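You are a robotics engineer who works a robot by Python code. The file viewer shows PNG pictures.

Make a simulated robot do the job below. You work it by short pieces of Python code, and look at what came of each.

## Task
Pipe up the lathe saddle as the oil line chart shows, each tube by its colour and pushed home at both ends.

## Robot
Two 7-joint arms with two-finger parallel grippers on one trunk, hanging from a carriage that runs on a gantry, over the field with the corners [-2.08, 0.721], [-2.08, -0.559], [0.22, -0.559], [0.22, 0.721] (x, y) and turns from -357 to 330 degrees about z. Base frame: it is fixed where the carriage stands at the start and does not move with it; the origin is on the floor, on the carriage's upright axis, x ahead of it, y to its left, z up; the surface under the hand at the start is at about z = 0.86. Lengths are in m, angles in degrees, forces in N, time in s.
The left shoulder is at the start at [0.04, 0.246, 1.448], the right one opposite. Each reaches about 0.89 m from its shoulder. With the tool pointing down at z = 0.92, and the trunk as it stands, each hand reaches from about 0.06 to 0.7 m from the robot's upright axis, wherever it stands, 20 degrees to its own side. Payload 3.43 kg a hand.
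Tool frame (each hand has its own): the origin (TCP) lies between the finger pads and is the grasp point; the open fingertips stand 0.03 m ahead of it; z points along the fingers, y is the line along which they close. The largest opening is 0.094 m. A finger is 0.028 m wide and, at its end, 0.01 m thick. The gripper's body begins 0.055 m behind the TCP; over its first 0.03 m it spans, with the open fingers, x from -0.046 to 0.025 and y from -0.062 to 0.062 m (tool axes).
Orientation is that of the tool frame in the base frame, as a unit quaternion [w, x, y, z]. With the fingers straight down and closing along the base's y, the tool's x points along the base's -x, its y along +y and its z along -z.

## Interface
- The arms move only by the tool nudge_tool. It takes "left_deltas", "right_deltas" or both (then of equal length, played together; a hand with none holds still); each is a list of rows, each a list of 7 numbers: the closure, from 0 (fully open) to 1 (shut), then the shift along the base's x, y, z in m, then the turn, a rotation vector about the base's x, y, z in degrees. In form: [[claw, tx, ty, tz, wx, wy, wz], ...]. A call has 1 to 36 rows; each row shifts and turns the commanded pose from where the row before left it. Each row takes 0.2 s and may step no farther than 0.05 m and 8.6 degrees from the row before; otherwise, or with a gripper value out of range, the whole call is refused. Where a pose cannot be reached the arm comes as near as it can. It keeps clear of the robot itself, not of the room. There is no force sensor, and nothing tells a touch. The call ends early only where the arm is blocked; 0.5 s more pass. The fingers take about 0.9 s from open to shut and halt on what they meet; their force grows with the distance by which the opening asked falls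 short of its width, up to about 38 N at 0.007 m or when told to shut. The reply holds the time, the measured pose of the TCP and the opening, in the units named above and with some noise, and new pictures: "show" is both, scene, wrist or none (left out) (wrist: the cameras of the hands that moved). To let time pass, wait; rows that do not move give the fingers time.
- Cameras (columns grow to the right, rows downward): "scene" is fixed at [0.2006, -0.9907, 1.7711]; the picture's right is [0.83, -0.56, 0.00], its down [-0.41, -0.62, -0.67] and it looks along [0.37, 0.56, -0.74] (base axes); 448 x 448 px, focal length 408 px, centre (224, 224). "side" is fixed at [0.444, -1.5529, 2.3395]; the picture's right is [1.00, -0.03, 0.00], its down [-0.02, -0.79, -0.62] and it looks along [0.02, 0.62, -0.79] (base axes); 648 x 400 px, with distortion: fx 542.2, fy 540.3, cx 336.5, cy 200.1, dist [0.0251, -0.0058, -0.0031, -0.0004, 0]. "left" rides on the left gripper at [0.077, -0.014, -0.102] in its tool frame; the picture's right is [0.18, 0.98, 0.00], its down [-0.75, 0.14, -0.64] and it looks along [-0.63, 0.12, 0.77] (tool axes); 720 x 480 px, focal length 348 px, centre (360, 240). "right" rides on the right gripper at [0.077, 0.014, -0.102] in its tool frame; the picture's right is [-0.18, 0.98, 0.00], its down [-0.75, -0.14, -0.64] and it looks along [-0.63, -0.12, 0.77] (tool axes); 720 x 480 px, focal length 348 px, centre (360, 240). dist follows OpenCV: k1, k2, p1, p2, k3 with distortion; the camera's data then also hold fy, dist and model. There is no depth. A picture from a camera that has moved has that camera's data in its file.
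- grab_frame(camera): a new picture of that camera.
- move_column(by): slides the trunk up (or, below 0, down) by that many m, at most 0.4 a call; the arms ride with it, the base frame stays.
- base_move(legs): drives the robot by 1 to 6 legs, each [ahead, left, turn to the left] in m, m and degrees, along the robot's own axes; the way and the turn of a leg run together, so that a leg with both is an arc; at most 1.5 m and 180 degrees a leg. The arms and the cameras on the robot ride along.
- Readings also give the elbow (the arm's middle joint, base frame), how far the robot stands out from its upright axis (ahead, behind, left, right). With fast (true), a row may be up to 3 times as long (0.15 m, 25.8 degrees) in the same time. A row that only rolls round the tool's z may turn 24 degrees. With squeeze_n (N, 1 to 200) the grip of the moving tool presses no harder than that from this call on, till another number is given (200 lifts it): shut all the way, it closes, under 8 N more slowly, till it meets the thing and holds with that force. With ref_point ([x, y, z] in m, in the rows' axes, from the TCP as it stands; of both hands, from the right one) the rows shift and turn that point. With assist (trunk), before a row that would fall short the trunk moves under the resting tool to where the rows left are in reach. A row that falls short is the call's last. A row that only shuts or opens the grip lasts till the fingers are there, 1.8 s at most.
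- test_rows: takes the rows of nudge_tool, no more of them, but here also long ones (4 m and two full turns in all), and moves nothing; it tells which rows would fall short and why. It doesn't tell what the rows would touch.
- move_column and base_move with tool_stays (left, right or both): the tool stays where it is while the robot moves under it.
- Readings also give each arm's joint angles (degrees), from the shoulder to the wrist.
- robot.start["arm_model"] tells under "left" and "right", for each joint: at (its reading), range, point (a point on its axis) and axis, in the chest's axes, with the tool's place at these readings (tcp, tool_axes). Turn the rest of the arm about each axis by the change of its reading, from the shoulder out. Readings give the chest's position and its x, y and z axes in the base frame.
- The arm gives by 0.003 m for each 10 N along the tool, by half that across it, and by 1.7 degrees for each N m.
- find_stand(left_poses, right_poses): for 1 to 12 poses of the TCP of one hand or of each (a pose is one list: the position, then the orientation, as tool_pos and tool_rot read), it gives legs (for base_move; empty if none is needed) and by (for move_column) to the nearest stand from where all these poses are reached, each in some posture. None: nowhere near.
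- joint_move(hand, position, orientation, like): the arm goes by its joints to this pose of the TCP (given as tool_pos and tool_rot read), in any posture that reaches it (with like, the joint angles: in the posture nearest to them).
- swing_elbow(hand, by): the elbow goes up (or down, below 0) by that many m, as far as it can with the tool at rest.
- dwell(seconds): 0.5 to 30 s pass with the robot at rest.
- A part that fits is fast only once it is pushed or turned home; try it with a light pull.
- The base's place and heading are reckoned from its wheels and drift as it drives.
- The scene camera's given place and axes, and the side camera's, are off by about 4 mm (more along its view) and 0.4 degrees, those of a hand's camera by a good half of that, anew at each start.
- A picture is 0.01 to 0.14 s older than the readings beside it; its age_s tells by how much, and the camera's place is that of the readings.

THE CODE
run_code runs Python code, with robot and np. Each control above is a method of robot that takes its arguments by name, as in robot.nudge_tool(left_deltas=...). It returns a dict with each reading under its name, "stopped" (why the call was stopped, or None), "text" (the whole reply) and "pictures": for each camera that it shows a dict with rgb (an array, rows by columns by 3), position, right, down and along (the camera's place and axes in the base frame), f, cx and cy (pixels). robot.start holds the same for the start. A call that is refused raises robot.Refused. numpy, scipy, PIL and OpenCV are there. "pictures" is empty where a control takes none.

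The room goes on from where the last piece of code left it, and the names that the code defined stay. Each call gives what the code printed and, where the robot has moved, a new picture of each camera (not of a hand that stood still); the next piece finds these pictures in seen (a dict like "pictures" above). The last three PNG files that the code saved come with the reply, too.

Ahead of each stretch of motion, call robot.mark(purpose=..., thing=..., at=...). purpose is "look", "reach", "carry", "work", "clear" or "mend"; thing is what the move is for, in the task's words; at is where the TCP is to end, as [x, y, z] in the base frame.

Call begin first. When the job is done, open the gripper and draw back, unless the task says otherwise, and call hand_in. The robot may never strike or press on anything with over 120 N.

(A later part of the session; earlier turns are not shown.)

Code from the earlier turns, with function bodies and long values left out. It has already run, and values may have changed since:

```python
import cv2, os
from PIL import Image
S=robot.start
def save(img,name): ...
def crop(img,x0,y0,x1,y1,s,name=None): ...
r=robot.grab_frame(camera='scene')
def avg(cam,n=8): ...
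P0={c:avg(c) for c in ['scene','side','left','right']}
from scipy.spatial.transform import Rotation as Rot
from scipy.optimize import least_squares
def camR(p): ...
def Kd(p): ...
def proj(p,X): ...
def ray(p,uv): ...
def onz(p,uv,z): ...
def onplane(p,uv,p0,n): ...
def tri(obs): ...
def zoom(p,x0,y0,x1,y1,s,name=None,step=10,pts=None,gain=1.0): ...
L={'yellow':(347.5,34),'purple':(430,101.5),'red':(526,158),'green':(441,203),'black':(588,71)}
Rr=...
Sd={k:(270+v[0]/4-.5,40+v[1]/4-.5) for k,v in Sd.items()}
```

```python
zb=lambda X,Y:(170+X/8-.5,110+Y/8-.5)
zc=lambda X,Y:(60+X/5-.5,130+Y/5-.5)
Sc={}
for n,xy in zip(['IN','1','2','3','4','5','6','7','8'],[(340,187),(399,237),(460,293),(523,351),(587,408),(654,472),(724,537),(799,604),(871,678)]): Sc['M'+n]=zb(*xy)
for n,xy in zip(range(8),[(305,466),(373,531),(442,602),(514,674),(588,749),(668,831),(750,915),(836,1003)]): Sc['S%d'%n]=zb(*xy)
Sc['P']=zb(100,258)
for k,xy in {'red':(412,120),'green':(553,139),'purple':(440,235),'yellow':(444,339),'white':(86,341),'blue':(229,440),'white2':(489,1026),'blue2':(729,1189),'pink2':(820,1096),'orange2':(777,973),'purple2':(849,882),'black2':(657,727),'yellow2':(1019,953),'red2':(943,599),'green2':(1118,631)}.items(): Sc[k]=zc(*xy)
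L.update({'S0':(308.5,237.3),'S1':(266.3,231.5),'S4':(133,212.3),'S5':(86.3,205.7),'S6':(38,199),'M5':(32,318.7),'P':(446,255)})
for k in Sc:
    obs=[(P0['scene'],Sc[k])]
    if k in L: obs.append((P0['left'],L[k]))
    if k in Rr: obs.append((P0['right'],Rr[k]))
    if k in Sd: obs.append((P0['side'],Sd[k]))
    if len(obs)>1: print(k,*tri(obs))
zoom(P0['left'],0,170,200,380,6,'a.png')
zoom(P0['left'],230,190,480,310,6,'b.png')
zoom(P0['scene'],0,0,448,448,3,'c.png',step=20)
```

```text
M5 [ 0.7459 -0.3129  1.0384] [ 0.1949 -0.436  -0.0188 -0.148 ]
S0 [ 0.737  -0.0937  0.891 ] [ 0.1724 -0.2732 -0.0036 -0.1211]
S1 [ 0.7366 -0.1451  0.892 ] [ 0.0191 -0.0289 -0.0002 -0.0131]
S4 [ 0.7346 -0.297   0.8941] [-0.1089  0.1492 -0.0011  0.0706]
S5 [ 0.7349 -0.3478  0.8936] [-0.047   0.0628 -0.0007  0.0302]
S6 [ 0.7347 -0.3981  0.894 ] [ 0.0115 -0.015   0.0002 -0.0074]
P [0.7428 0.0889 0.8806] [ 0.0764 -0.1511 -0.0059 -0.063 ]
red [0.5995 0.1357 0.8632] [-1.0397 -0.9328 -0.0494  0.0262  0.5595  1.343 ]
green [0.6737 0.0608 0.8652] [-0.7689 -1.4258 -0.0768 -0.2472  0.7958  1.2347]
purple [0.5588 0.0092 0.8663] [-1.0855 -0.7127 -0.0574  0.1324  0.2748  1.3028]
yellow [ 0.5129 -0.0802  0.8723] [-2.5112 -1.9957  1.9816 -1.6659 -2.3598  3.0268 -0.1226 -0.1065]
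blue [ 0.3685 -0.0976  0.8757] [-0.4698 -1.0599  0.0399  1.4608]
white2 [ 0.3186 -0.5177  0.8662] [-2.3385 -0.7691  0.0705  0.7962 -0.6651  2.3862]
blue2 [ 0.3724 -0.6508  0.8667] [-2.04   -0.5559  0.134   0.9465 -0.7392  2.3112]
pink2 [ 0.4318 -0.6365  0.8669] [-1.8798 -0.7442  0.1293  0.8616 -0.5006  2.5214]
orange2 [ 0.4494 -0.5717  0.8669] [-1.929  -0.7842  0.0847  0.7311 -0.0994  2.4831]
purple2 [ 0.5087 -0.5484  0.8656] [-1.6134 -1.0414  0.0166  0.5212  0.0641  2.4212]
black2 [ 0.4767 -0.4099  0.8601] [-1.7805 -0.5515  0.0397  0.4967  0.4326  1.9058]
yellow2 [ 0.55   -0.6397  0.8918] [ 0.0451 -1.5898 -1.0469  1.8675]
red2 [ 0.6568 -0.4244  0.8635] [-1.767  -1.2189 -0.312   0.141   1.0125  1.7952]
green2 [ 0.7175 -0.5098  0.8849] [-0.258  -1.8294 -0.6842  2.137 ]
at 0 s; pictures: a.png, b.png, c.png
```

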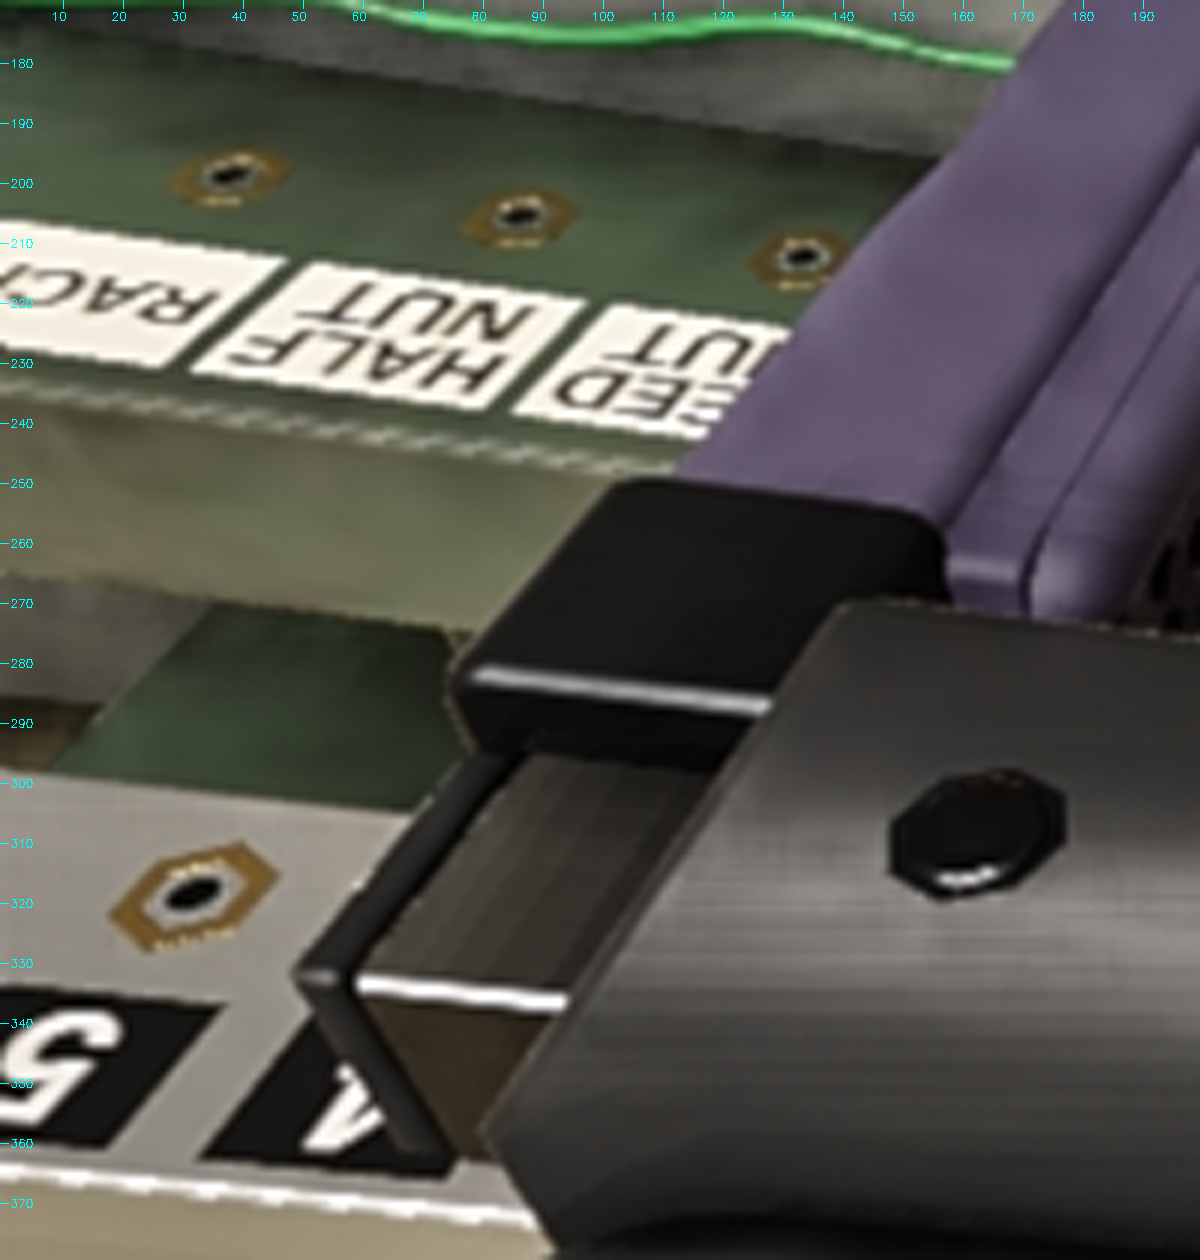

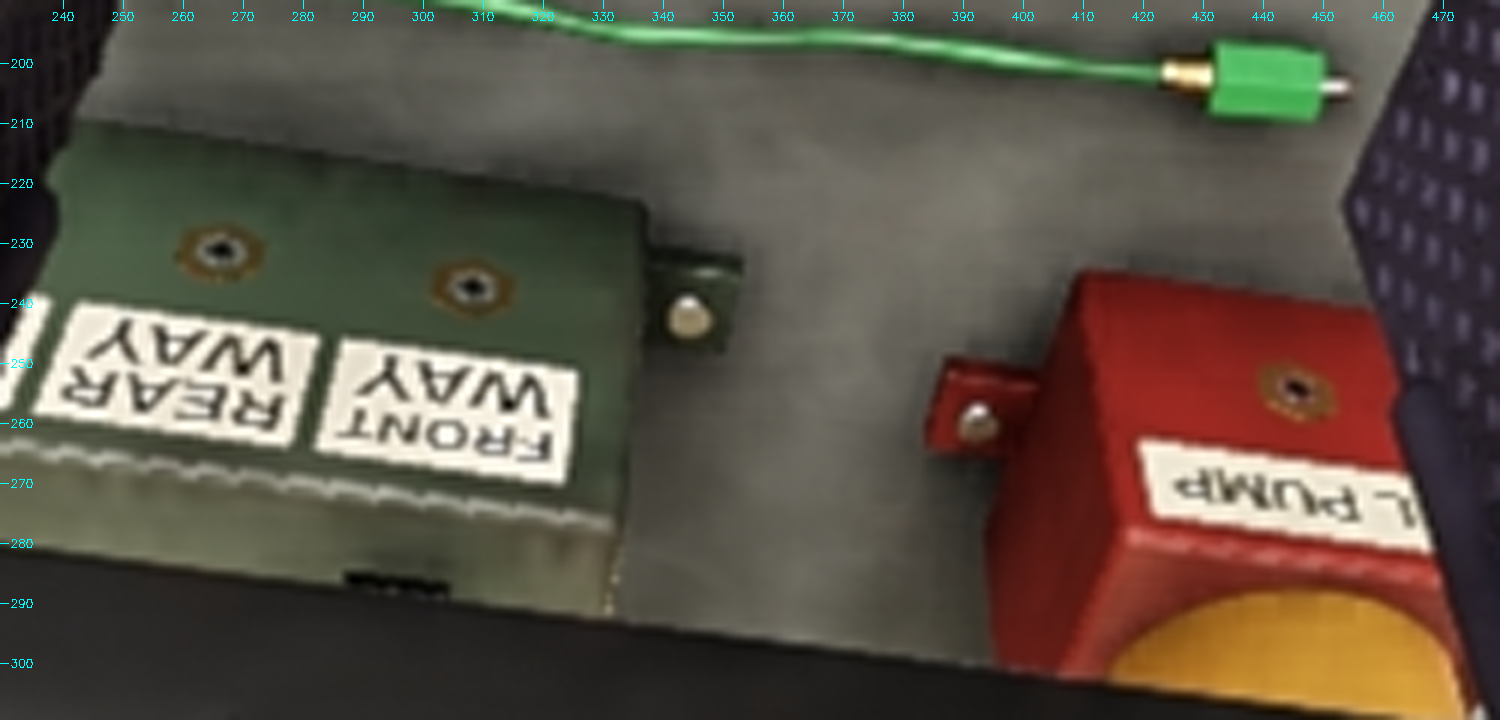

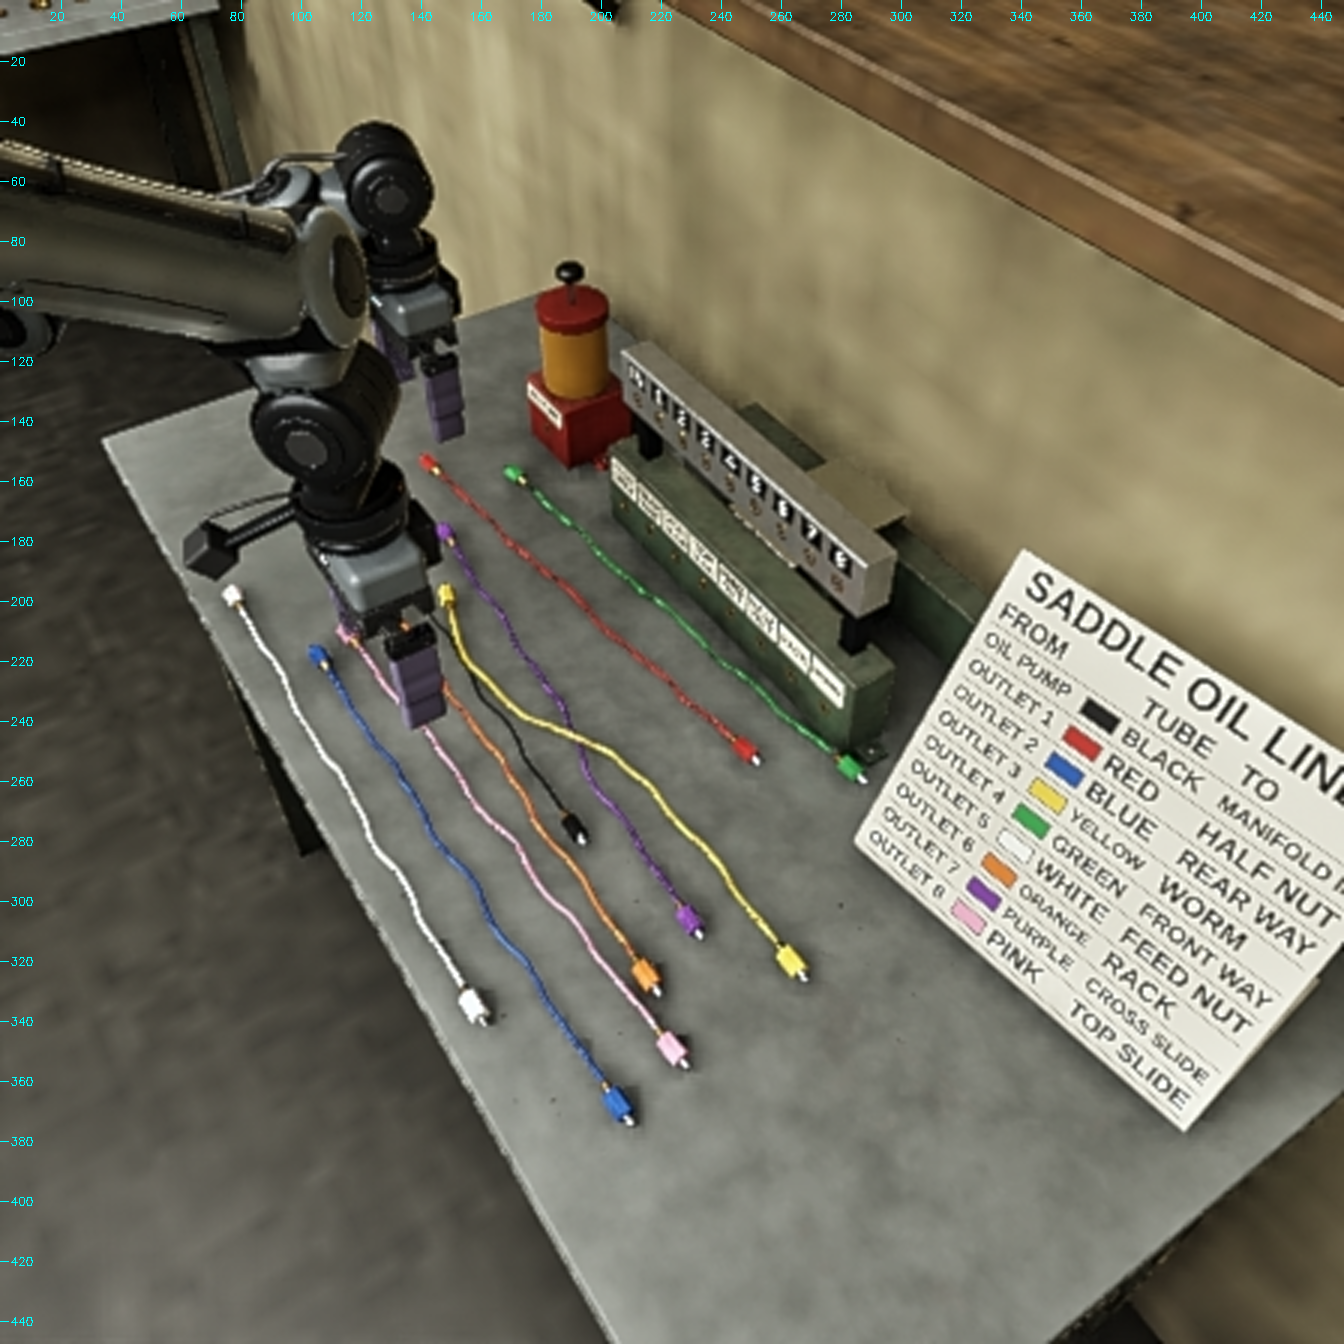

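```python
def pert(p,d):
    q=dict(p); R=Rot.from_rotvec(d[3:]).as_matrix()
    q['position']=p['position']+d[:3]
    for k in ['right','down','along']: q[k]=R@p[k]
    return q
obsall={'scene':Sc,'side':Sd,'left':L,'right':{k:v for k,v in Rr.items() if k!='yellow'}}
Rr['yellow']=(644.5,136); obsall['right']=Rr
names=[k for k in set(list(Sc)+list(Sd)) if not k[0] in 'MS' and k!='P']
cams=list(obsall)
def ports(x):
    x0,y0,zs,yaw,ds,xm,ym,zm,dm,xp,yp=x
    u=np.array([np.sin(yaw),-np.cos(yaw),0]);D={}
    for i in range(8): D['S%d'%i]=np.array([x0,y0,zs])+u*ds*i
    for i,n in enumerate(['IN','1','2','3','4','5','6','7','8']): D['M'+n]=np.array([xm,ym,zm])+u*dm*i
    D['P']=np.array([xp,yp,zs]); return D
def res(x):
    D=ports(x[:11]); zp=x[11]; r=[]
    for i,k in enumerate(names): D[k]=np.array([x[36+2*i],x[37+2*i],zp])
    for j,c in enumerate(cams):
        d=x[12+6*j:18+6*j]; q=pert(P0[c],d); s=1 if c in('scene','side') else .55
        r+=list(d[:3]/(0.004*s))+list(d[3:]/np.radians(.3*s))
        for k,uv in obsall[c].items(): r+=list((proj(q,D[k])[0]-uv)/0.5)
    r.append((zp-0.8685)/0.003)
    return np.array(r)
x0=[0.735,-0.094,0.9,0,0.05,0.745,-0.1,1.04,0.043,0.74,0.089,0.868]+[0]*24
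for k in names: x0+=list(onz(P0['side'],Sd[k],.868)[:2]) if k in Sd else list(onz(P0['scene'],Sc[k],.868)[:2])
f=least_squares(res,x0,loss='soft_l1'); x=f.x
print(x[:12],f.cost); print(x[12:36].reshape(4,6)*[1000,1000,1000,57.3,57.3,57.3])
PORT0=ports(x[:11]); PL0={k:np.array([x[36+2*i],x[37+2*i],x[11]]) for i,k in enumerate(names)}
for k in sorted(PL0): print(k,PL0[k])
for k in PORT0: print(k,PORT0[k])
DC={c:x[12+6*j:18+6*j] for j,c in enumerate(cams)}
C0={c:pert(P0[c],DC[c]) for c in cams}
# shelf edge
def plane_of(p,a,b):
    o,v=ray(p,a);_,w=ray(p,b);n=np.cross(v,w);return o,n/np.linalg.norm(n)
o,n=plane_of(C0['scene'],(710/3,0),(1343/3,322/3))
for uv in [(411,0),(468,356)]: print('shelf',onplane(C0['side'],uv,o,n))
for uv in [(277,351),(284,150),(303,56),(464,348)]: print('table',onz(C0['side'],uv,.86))
for uv in [(102/3,440/3),(535/3,298/3),(855/3,845/3),(1186/3,1130/3)]: print('table/chart',onz(C0['scene'],uv,.86))
print('chart top',tri([(C0['scene'],(1024/3,550/3)),(C0['side'],(446,192))]))
for nm,XY in [('sadTL',(265,335)),('sadTR',(918,955)),('sadBR',(903,1105))]: print(nm,onplane(C0['scene'],zb(*XY),PORT0['S0'],np.array([1,0,0])))
for nm,XY in [('manTL',(297,57)),('manTR',(953,632)),('manBR',(930,768))]: print(nm,onplane(C0['scene'],zb(*XY),PORT0['M5'],np.array([1,0,0])))
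for nm,XY in [('pumpTL',(47,130)),('pumpTR',(147,222)),('pumpBR',(158,368))]: print(nm,onplane(C0['scene'],zb(*XY),PORT0['P'],np.array([1,0,0])))
zoom(P0['side'],130,0,400,180,6,'a.png',gain=1.6)
```

```text
[ 0.7283 -0.093   0.9     0.0003  0.0499  0.7391 -0.108   1.0423  0.04    0.7252  0.0798  0.8706] 13.00245514581571
[[-0.8919  5.7239 -1.2177  0.1697  0.0106  0.1504]
 [-0.3279 -4.5109  0.4243  0.0166  0.068  -0.0202]
 [-1.4023  0.5478  0.3257 -0.0272  0.0257  0.0343]
 [ 2.1694 -0.644  -1.1745  0.0356 -0.0746 -0.0684]]
black [0.5016 0.1456 0.8706]
black2 [ 0.4733 -0.4101  0.8706]
blue [ 0.366  -0.0874  0.8706]
blue2 [ 0.3726 -0.6475  0.8706]
green [0.6689 0.0593 0.8706]
green2 [ 0.721  -0.4965  0.8706]
orange [ 0.46   -0.0098  0.8706]
orange2 [ 0.4488 -0.5694  0.8706]
pink [ 0.4032 -0.0734  0.8706]
pink2 [ 0.4313 -0.6335  0.8706]
purple [0.5558 0.0087 0.8706]
purple2 [ 0.5069 -0.5463  0.8706]
red [0.5948 0.1318 0.8706]
red2 [ 0.652  -0.4244  0.8706]
white [0.3239 0.0434 0.8706]
white2 [ 0.3198 -0.516   0.8706]
yellow [ 0.5132 -0.0812  0.8706]
yellow2 [ 0.5536 -0.6248  0.8706]
S0 [ 0.7283 -0.093   0.9   ]
S1 [ 0.7284 -0.1428  0.9   ]
S2 [ 0.7284 -0.1927  0.9   ]
S3 [ 0.7284 -0.2426  0.9   ]
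S4 [ 0.7284 -0.2924  0.9   ]
S5 [ 0.7284 -0.3423  0.9   ]
S6 [ 0.7284 -0.3921  0.9   ]
S7 [ 0.7285 -0.442   0.9   ]
MIN [ 0.7391 -0.108   1.0423]
M1 [ 0.7391 -0.148   1.0423]
M2 [ 0.7391 -0.188   1.0423]
M3 [ 0.7391 -0.228   1.0423]
M4 [ 0.7392 -0.2679  1.0423]
M5 [ 0.7392 -0.3079  1.0423]
M6 [ 0.7392 -0.3479  1.0423]
M7 [ 0.7392 -0.3879  1.0423]
M8 [ 0.7392 -0.4279  1.0423]
P [0.7252 0.0798 0.9   ]
shelf [ 0.6922 -0.1613  1.4724]
shelf [ 0.6605 -1.2279  1.5094]
table [ 0.2903 -0.9413  0.86  ]
table [ 0.2843 -0.1552  0.86  ]
table [0.3493 0.4057 0.86  ]
table [ 0.8228 -0.9464  0.86  ]
table/chart [0.2896 0.3987 0.86  ]
table/chart [0.8835 0.3874 0.86  ]
table/chart [ 0.6751 -0.5625  0.86  ]
table/chart [ 0.7187 -0.8977  0.86  ]
chart top (array([ 0.7842, -0.5795,  1.1526]), array([ 1.525 ,  5.8555,  1.2696, -7.6847]))
sadTL [ 0.7283 -0.064   0.9483]
sadTR [ 0.7283 -0.4774  0.9589]
sadBR [ 0.7283 -0.4819  0.8844]
manTL [ 0.7392 -0.0794  1.0827]
manTR [ 0.7392 -0.4595  1.0851]
manBR [ 0.7392 -0.4589  1.0253]
pumpTL [0.7252 0.1116 0.9474]
pumpTR [0.7252 0.0248 0.9513]
pumpBR [0.7252 0.0255 0.8739]
at 0 s; pictures: a.png
```

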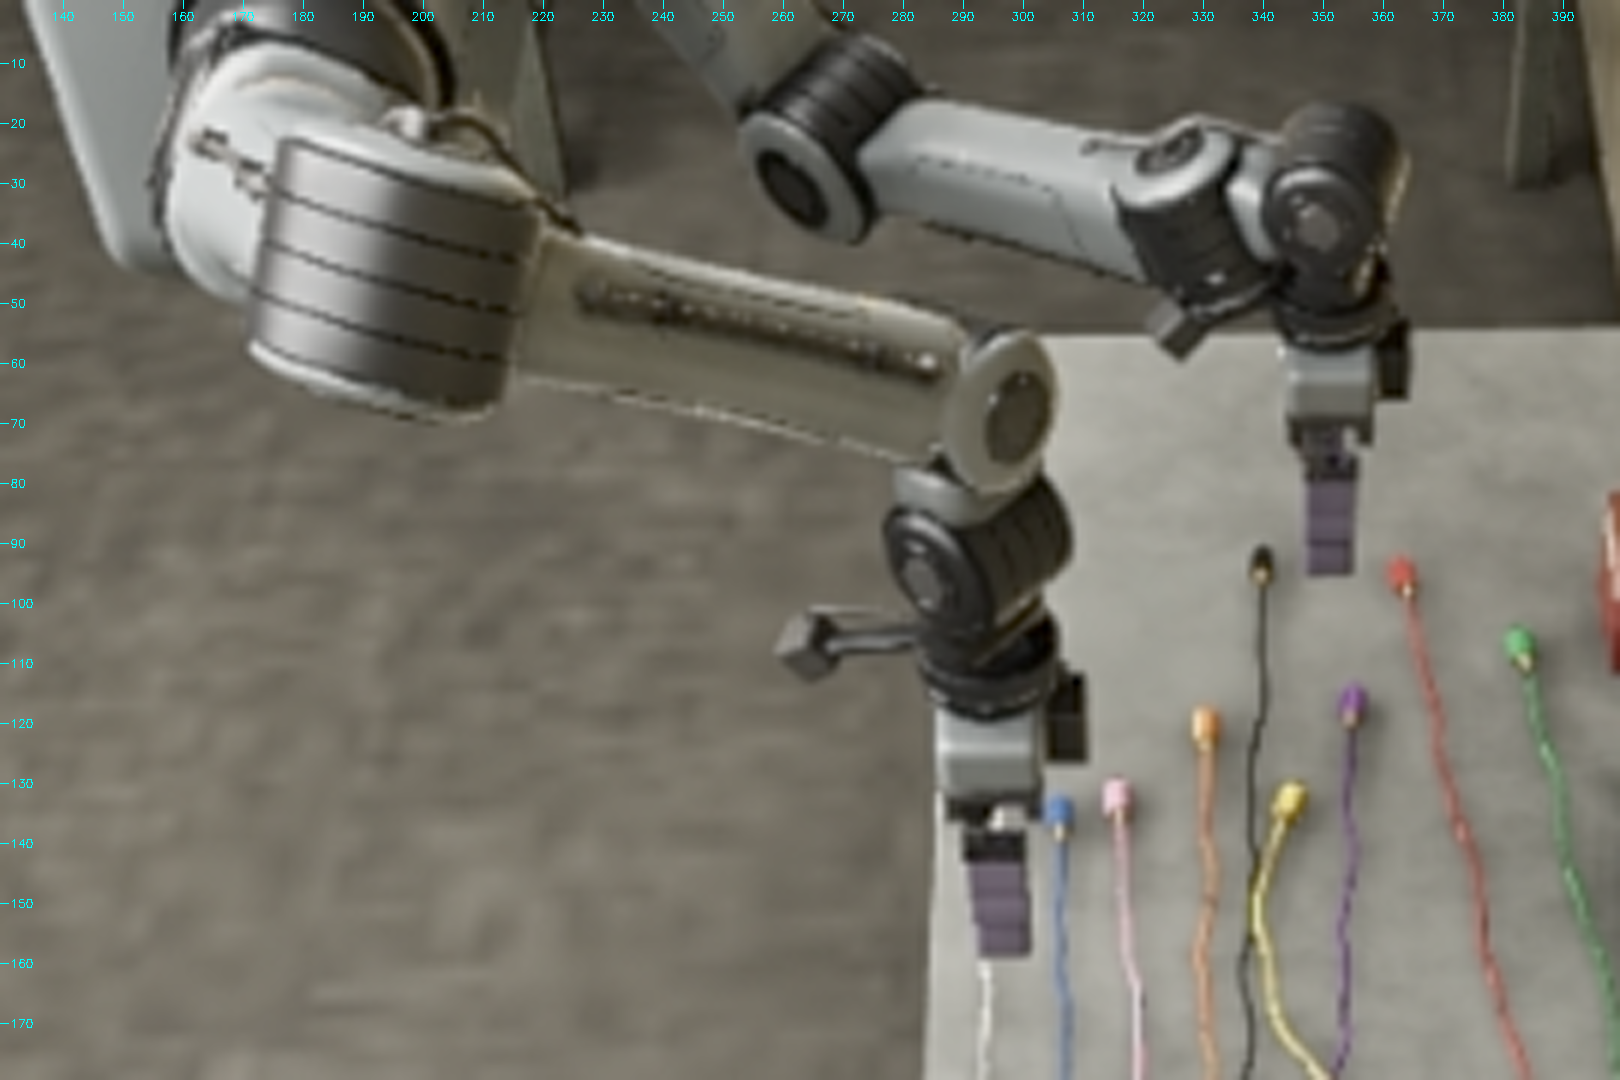

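```python
AM=S['arm_model']
def rod(a,t):
    K=np.array([[0,-a[2],a[1]],[a[2],0,-a[0]],[-a[1],a[0],0]]);return np.eye(3)+np.sin(t)*K+(1-np.cos(t))*K@K
AX={h:np.array([np.array(a)/np.linalg.norm(a) for a in AM[h]['axis']]) for h in AM}
def fk(h,q,full=False):
    m=AM[h];R=np.eye(3);t=np.zeros(3);pts=[];axs=[]
    for i in range(7):
        p=np.array(m['point'][i]);a=AX[h][i]
        pts.append(R@p+t);axs.append(R@a)
        Ri=rod(a,np.radians(q[i]-m['at'][i]))
        t=t+R@(p-Ri@p);R=R@Ri
    P=R@np.array(m['tcp'])+t;T=R@np.array(m['tool_axes']).T
    return (P,T,np.array(pts),np.array(axs)) if full else (P,T)
def ik(h,P,T,q0,it=60,ns=0.15):
    rg=np.array(AM[h]['range']);q=np.array(q0,float);mid=rg.mean(1);hw=(rg[:,1]-rg[:,0])/2
    for i in range(it):
        p,R,pts,axs=fk(h,q,True)
        e=np.r_[P-p,0.25*Rot.from_matrix(T@R.T).as_rotvec()]
        J=np.r_[np.cross(axs,p-pts).T,0.25*axs.T]
        Ji=J.T@np.linalg.inv(J@J.T+1e-4*np.eye(6))
        u=(q-mid)/hw;g=-ns*u**5*(i<it-8)
        dq=Ji@e+(np.eye(7)-np.linalg.pinv(J)@J)@g
        dq*=min(1,0.3/(np.abs(dq).max()+1e-9))
        q=np.clip(q+np.degrees(dq),rg[:,0],rg[:,1])
    return q,np.linalg.norm(e),np.min(np.minimum(q-rg[:,0],rg[:,1]-q))
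def toolR(yaw,th,roll=0):
    # pin direction at yaw (deg from +x), fingers tilted th deg from the vertical toward the pin; roll about the pin
    R0=np.diag([-1.,1,-1])
    return Rot.from_euler('z',yaw,degrees=True).as_matrix()@Rot.from_euler('x',roll,degrees=True).as_matrix()@Rot.from_euler('y',-th,degrees=True).as_matrix()@R0
print(toolR(0,22))
rng=np.random.default_rng(0)
def fam(h,P,T,n=14):
    rg=np.array(AM[h]['range']);out=[]
    for i in range(n):
        q,e,m=ik(h,P,T,rg[:,0]+rng.random(7)*(rg[:,1]-rg[:,0]),100)
        if e<1e-3 and all(np.abs(q-o[0]).max()>25 for o in out): out.append((q,m))
    return out
ch=np.array([0.10,-0.10,1.35])
for nm,P,yaw,th in [('S3',[.70,-.24,.925],0,22),('pickL',[.40,-.08,.895],90,22),('pickR',[.43,-.63,.895],-90,10),('M4',[.71,-.27,1.065],0,10)]:
    for q,m in fam('right',np.array(P)-ch,toolR(yaw,th)): print(nm,q.round(),round(m),fk('right',q,True)[2][3]+ch)
```

```text
[[-0.9272  0.      0.3746]
 [ 0.      1.      0.    ]
 [-0.3746  0.     -0.9272]]
S3 [ 21.  -4. -18.  83.  33. -82. -15.] 19 [ 0.288  -0.3108  1.0457]
pickL [-16. -10. -32. 114.  31. -95. -93.] 13 [ 0.0714 -0.2732  1.0248]
pickL [ 57.  26. -95. 112. -58. -30.  71.] 26 [ 0.4056 -0.4675  1.1753]
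pickR [  -8.   13.   24.  106.   32. -101.   36.] 14 [ 0.1221 -0.4353  1.0221]
pickR [ -60.  125.   -1.  106.  -29.   -6. -142.] 6 [ 0.3235 -0.6242  1.4196]
pickR [ 77.  -9. 113. 103.  58. -18. -90.] 14 [ 0.4683 -0.3211  1.2641]
pickR [  59.   82.  -92.  102.  -62.  -20. -162.] 10 [ 0.206  -0.6774  1.3089]
M4 [  96.   25. -104.   76.  -74.   -0.  141.] 10 [ 0.4587 -0.4628  1.3738]
M4 [  36.    1.  -18.   86.   24. -113.   -7.] 2 [ 0.365  -0.3448  1.0948]
at 0 s; pictures: none, as the robot has not moved
```

```python
TH=22
def tcp_for(C,yaw,th=TH):   # rough TCP for a hex centre C
    R=toolR(yaw,th); return np.array(C)-0.03*R[:,2]
keysR=[('S0',PORT0['S0']-[.012,0,0],0),('S7',PORT0['S7']-[.012,0,0],0),('MIN',PORT0['MIN']-[.012,0,0],0),('M8',PORT0['M8']-[.012,0,0],0),('M5',PORT0['M5']-[.07,0,0],0),
 ('g2',[.655,-.14,.87],-80),('red2',PL0['red2'],-85),('yel',PL0['yellow'],65),('pur',PL0['purple'],85),('blue',PL0['blue'],90),('white',PL0['white'],90),('white2',PL0['white2'],-90),('blue2',PL0['blue2'],-90),('yel2',PL0['yellow2'],-90),('bl2',PL0['black2'],-90),('white2up',PL0['white2']+[0,0,.1],-90)]
keysL=[('green',PL0['green'],100),('hold',[.52,.32,1.05],100),('M4',PORT0['M4']-[.012,0,0],0),('M1',PORT0['M1']-[.012,0,0],0),('P',PORT0['P']-[.012,0,0],0),('red',PL0['red'],95),('black',PL0['black'],90)]
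q0={'right':[21,-4,-18,83,33,-82,-15],'left':[37,-10,-30,75,26,-100,13]}
for ch in [(0.08,-0.14,1.448),(0.12,-0.14,1.448),(0.12,-0.14,1.40),(0.10,-0.18,1.38)]:
    ch=np.array(ch);print(ch)
    for h,ks in (('right',keysR),('left',keysL)):
        s=''
        for nm,C,yaw in ks:
            q,e,m=ik(h,tcp_for(C,yaw)-ch,toolR(yaw,TH),q0[h],80)
            s+=' %s:%s'%(nm,('%d'%m if e<1e-3 else 'X'))
            if np.allclose(ch,(0.12,-0.14,1.40)): print('   ',nm,q.round(),(fk(h,q,True)[2][3]+ch).round(2))
        print(h,s)
```

```text
[ 0.08  -0.14   1.448]
right  S0:10 S7:25 MIN:11 M8:22 M5:23 g2:X red2:24 yel:19 pur:10 blue:15 white:16 white2:27 blue2:34 yel2:36 bl2:16 white2up:12
left  green:16 hold:X M4:3 M1:13 P:25 red:23 black:18
[ 0.12  -0.14   1.448]
right  S0:14 S7:24 MIN:13 M8:23 M5:20 g2:4 red2:29 yel:20 pur:12 blue:19 white:19 white2:26 blue2:29 yel2:33 bl2:16 white2up:9
left  green:19 hold:X M4:5 M1:16 P:26 red:19 black:17
[ 0.12 -0.14  1.4 ]
    S0 [ 30.  -9. -41.  62.   4. -74.  38.] [ 0.35 -0.31  1.13]
    S7 [ 15.  -2.  10.  84.   2. -77. -12.] [ 0.28 -0.38  1.08]
    MIN [ 36.  -9. -40.  77.  29. -94.  13.] [ 0.37 -0.31  1.14]
    M8 [ 23.   4.  -2.  96.  28. -98. -26.] [ 0.32 -0.41  1.1 ]
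    M5 [  18.    8.  -24.  108.   28. -102.   -4.] [ 0.29 -0.42  1.09]
    g2 [ 37. -15. -50.  43.  27. -93. 100.] [ 0.37 -0.27  1.16]
    red2 [ 24.  14. -36.  73.  43. -96.  70.] [ 0.32 -0.45  1.11]
    yel [ -5. -10. -23.  96. -22. -79. -22.] [ 0.16 -0.32  1.07]
    pur [ 17. -15. -25.  68. -48. -72.  -9.] [ 0.28 -0.29  1.1 ]
    blue [-27. -10. -26. 112. -11. -84. -60.] [ 0.04 -0.32  1.09]
    white [-12.  -5. -53.  99.  -7. -78. -33.] [ 0.11 -0.33  1.07]
    white2 [-32.  46. -30. 126.  51. -92.  87.] [ 0.05 -0.62  1.17]
    blue2 [-27.  16.  10. 113.  45. -86.  43.] [ 0.04 -0.49  1.1 ]
    yel2 [  3.  23.  -7.  88.  42. -92.  53.] [ 0.21 -0.51  1.09]
    bl2 [   3.   32.  -44.  108.   34. -106.  101.] [ 0.2  -0.55  1.1 ]
    white2up [ -25.   65.  -38.  143.   59. -106.   94.] [ 0.11 -0.68  1.24]
right  S0:14 S7:21 MIN:13 M8:17 M5:13 g2:7 red2:18 yel:13 pur:8 blue:13 white:17 white2:18 blue2:29 yel2:23 bl2:8 white2up:1
    green [ 33.   3. -41.  56.  45. -99.  87.] [0.37 0.1  1.13]
    hold [   3.   26.    6.  116.    6. -115.   86.] [0.21 0.26 1.1 ]
    M4 [ 42. -18. -41.  62.   2. -89.  42.] [ 0.39 -0.02  1.18]
    M1 [ 34.  -7. -37.  81.  21. -95.  16.] [0.37 0.05 1.14]
    P [ 14.   0.  -5.  85.   1. -77.   3.] [0.27 0.11 1.08]
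    red [  18.   19.  -38.   85.   35. -104.   92.] [0.28 0.2  1.1 ]
    black [   4.   29.  -39.  104.   32. -105.   96.] [0.21 0.25 1.1 ]
left  green:15 hold:X M4:4 M1:16 P:23 red:10 black:10
[ 0.1  -0.18  1.38]
right  S0:9 S7:21 MIN:8 M8:15 M5:11 g2:0 red2:15 yel:10 pur:6 blue:12 white:12 white2:14 blue2:22 yel2:17 bl2:4 white2up:0
left  green:14 hold:X M4:7 M1:17 P:22 red:10 black:9
at 0 s; pictures: none, as the robot has not moved
```

```python
robot.mark(purpose='reach',thing='green tube',at=[0.67,0.04,0.95])
r=robot.base_move(legs=[[0.12,-0.13,0]])
print(r['text']); LAST=r
P1={c:avg(c) for c in ['scene','side','left','right']}
zoom(P1['left'],0,0,720,480,2,'a.png',step=20)
```

```text
t: 1.8
left_tool_pos: [0.6547, -0.1962, 1.1198]
left_tool_rot: [0.0, 0.0, 1.0, 0.0]
left_grip_width: 0.094
left_joint angles: [37.4, -16.7, -36.3, 71.5, 26.6, -113.0, 13.6]
left_elbow: [0.3753, 0.0037, 1.2077]
right_tool_pos: [0.4776, -0.5298, 1.1662]
right_tool_rot: [0.001, 0.001, 1.0, 0.0]
right_grip_width: 0.0939
right_joint angles: [-28.7, 123.1, 7.0, 126.5, -52.8, 8.9, 140.2]
right_elbow: [0.2793, -0.658, 1.5996]
trunk travel left (down, up): [-0.601, 0.18]
robot x, y, heading: [0.1227, -0.1302, 0.1]
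stands out: [0.579, 0.094, 0.317, 0.613]
chest position: [0.1233, -0.1305, 1.4482]
chest axes: [[1.0, -0.0001, 0.0001], [0.0001, 1.0, -0.0001], [-0.0001, 0.0001, 1.0]]
at 2 s; pictures: scene, right, left, side, a.png
```

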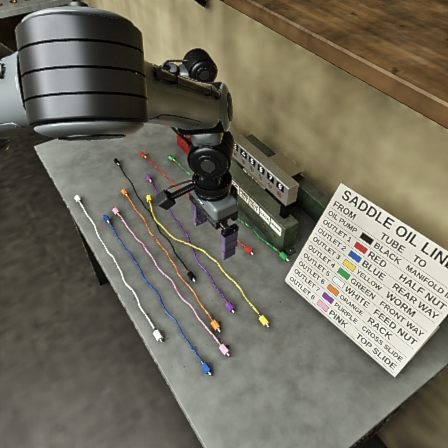

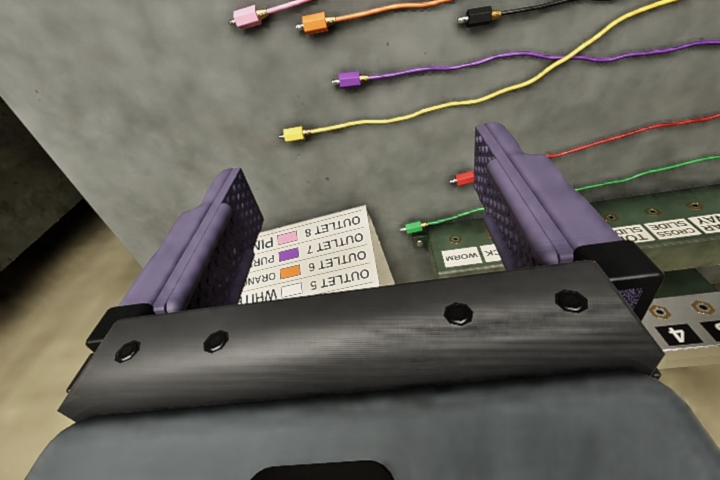

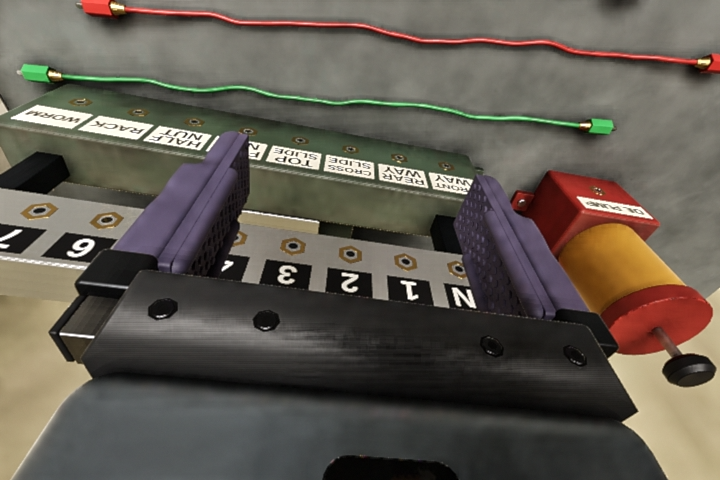

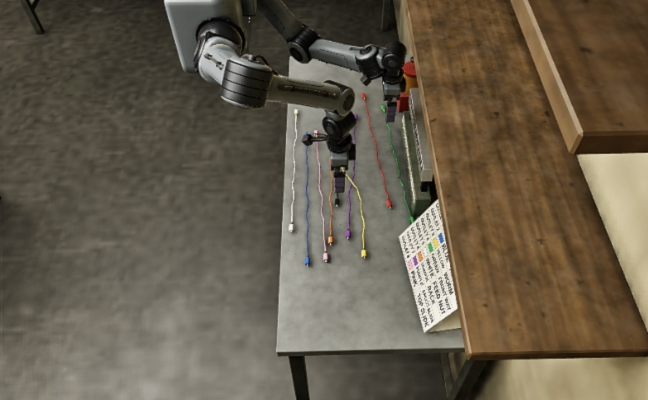

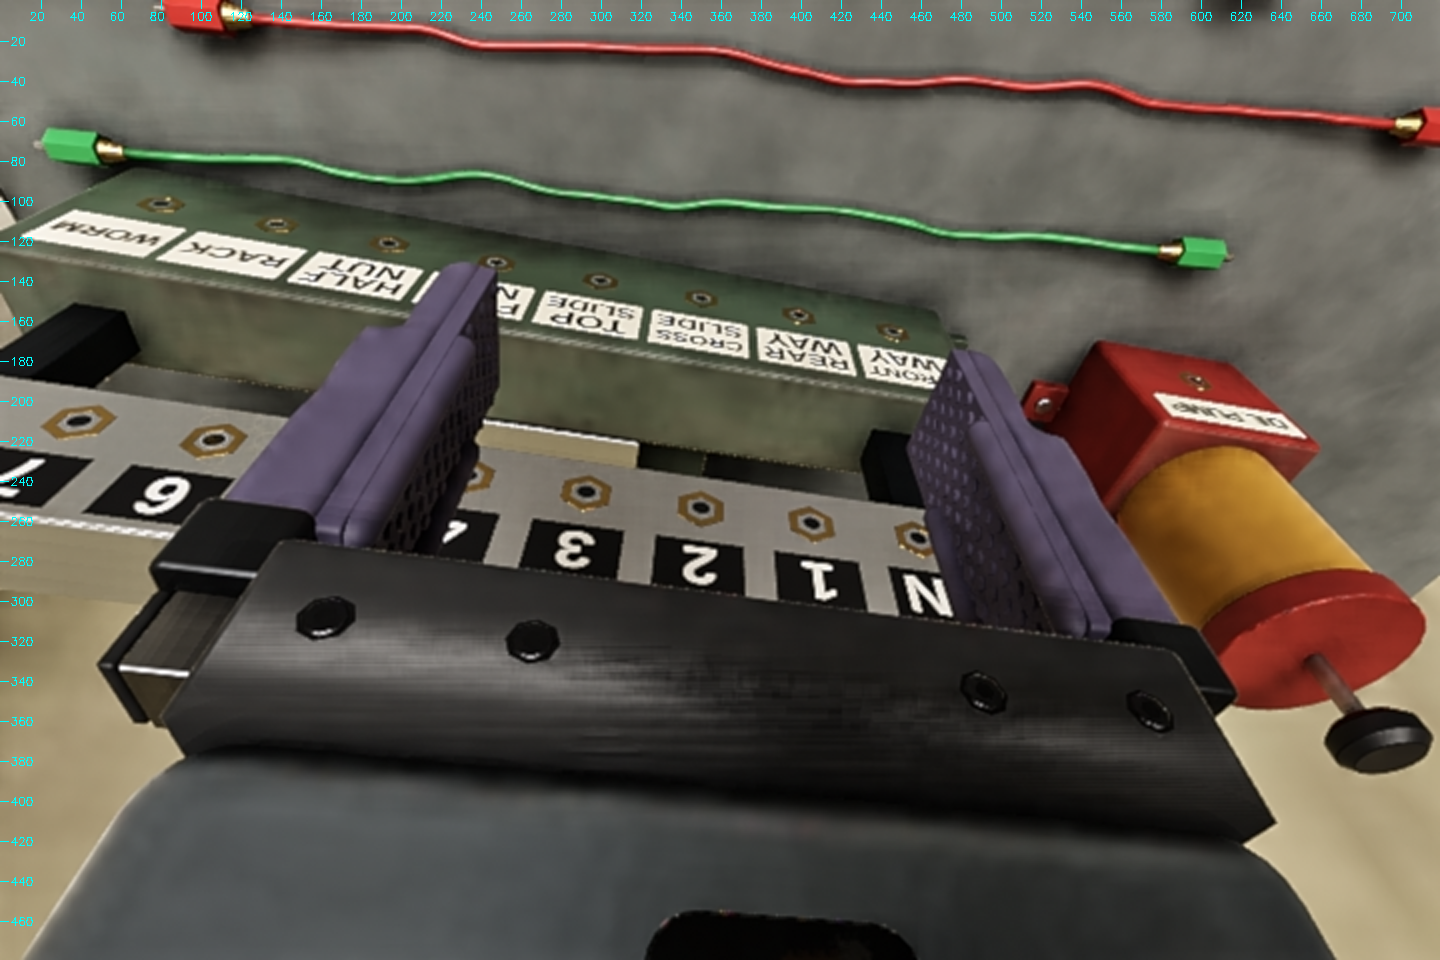

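```python
def darkc(p,uv,rx=4,ry=3):
    g=p['rgb'].mean(2); s=6
    x0=int(round(uv[0]))-12;y0=int(round(uv[1]))-12
    if x0<0 or y0<0 or x0+25>g.shape[1] or y0+25>g.shape[0]: return None
    c=cv2.resize(g[y0:y0+25,x0:x0+25].astype(np.float32),None,fx=s,fy=s,interpolation=cv2.INTER_CUBIC)
    yy,xx=np.mgrid[:25*s,:25*s]; X=x0+(xx+.5)/s-.5; Y=y0+(yy+.5)/s-.5
    m=((X-uv[0])/rx)**2+((Y-uv[1])/ry)**2<1
    cs=cv2.GaussianBlur(c,(0,0),s*0.6)
    i=np.argmin(np.where(m,cs,1e9)); iy,ix=np.unravel_index(i,c.shape)
    m2=((X-X[iy,ix])/(rx*1.6))**2+((Y-Y[iy,ix])/(ry*1.6))**2<1
    hi=np.percentile(c[m2],85);lo=cs[iy,ix];thr=lo+0.4*(hi-lo)
    n,lab=cv2.connectedComponents(((c<thr)&m2).astype(np.uint8))
    w=(lab==lab[iy,ix])*(thr-c)*(lab>0)
    return np.array([(w*X).sum()/w.sum(),(w*Y).sum()/w.sum()])
g1={'S7':(80.5,101.5),'S6':(138,111.5),'S5':(194,121.3),'S3':(299.7,139.7),'S2':(350,148.5),'S1':(399,157),'S0':(446,165),'P':(597.5,190),'M7':(39,210),'M6':(106.5,219.5),'M3':(292.5,245.5),'M2':(350,253),'M1':(405.5,261),'MIN':(459,268.5)}
OB=[]  # (hand, picture, name, uv)
for k,uv in g1.items():
    c=darkc(P1['left'],uv,*( (3,1.6) if k[0]!='M' else (4,3))); print(k,uv,c,proj(P1['left'],PORT0[k])[0]); OB.append(('left1',k,c))
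for k in ['S0','S1','S4','S5','S6','M5','P']:
    c=darkc(P0['left'],L[k],3,2); print(k,L[k],c); OB.append(('left0',k,c))
zoom(P1['right'],380,160,720,380,4,'a.png',step=20)
a=zoom(P1['right'],220,0,380,160,8); save(a,'b.png')
a=zoom(P1['left'],10,50,90,100,10); b=zoom(P1['left'],560,100,640,150,10); c=zoom(P1['right'],445,0,525,50,10);d=zoom(P0['right'],210,10,290,60,10)
save(np.vstack([np.hstack([a,b]),np.hstack([c,d])]),'c.png')
```

```text
S7 (80.5, 101.5) [ 80.0341 101.3335] [78.9995 99.7423]
S6 (138, 111.5) [138.0348 111.6792] [137.3602 109.9772]
S5 (194, 121.3) [193.9394 121.1789] [193.6241 119.8445]
S3 (299.7, 139.7) [300.0145 139.8355] [300.2976 138.5523]
S2 (350, 148.5) [350.333 148.671] [350.9069 147.4279]
S1 (399, 157) [399.1343 157.0359] [399.8196 156.0059]
S0 (446, 165) [446.1438 165.1866] [447.1199 164.3012]
P (597.5, 190) [597.2254 189.9352] [601.3897 188.6058]
M7 (39, 210) [ 40.2372 209.8446] [ 37.0537 208.8676]
M6 (106.5, 219.5) [107.388  219.2871] [105.1077 218.3501]
M3 (292.5, 245.5) [292.7509 245.3906] [293.0968 244.5439]
M2 (350, 253) [350.0893 253.4101] [350.8923 252.5969]
M1 (405.5, 261) [405.4578 261.1979] [406.4859 260.3432]
MIN (459, 268.5) [458.7072 268.5451] [460.001  267.7998]
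S0 (308.5, 237.3) [308.3585 237.3302]
S1 (266.3, 231.5) [266.4754 231.2244]
S4 (133, 212.3) [133.353  212.2539]
S5 (86.3, 205.7) [ 86.2557 205.6   ]
S6 (38, 199) [ 37.7209 198.7924]
M5 (32, 318.7) [ 31.1189 318.8831]
P (446, 255) [445.7843 254.2805]
at 2 s; pictures: a.png, b.png, c.png
```

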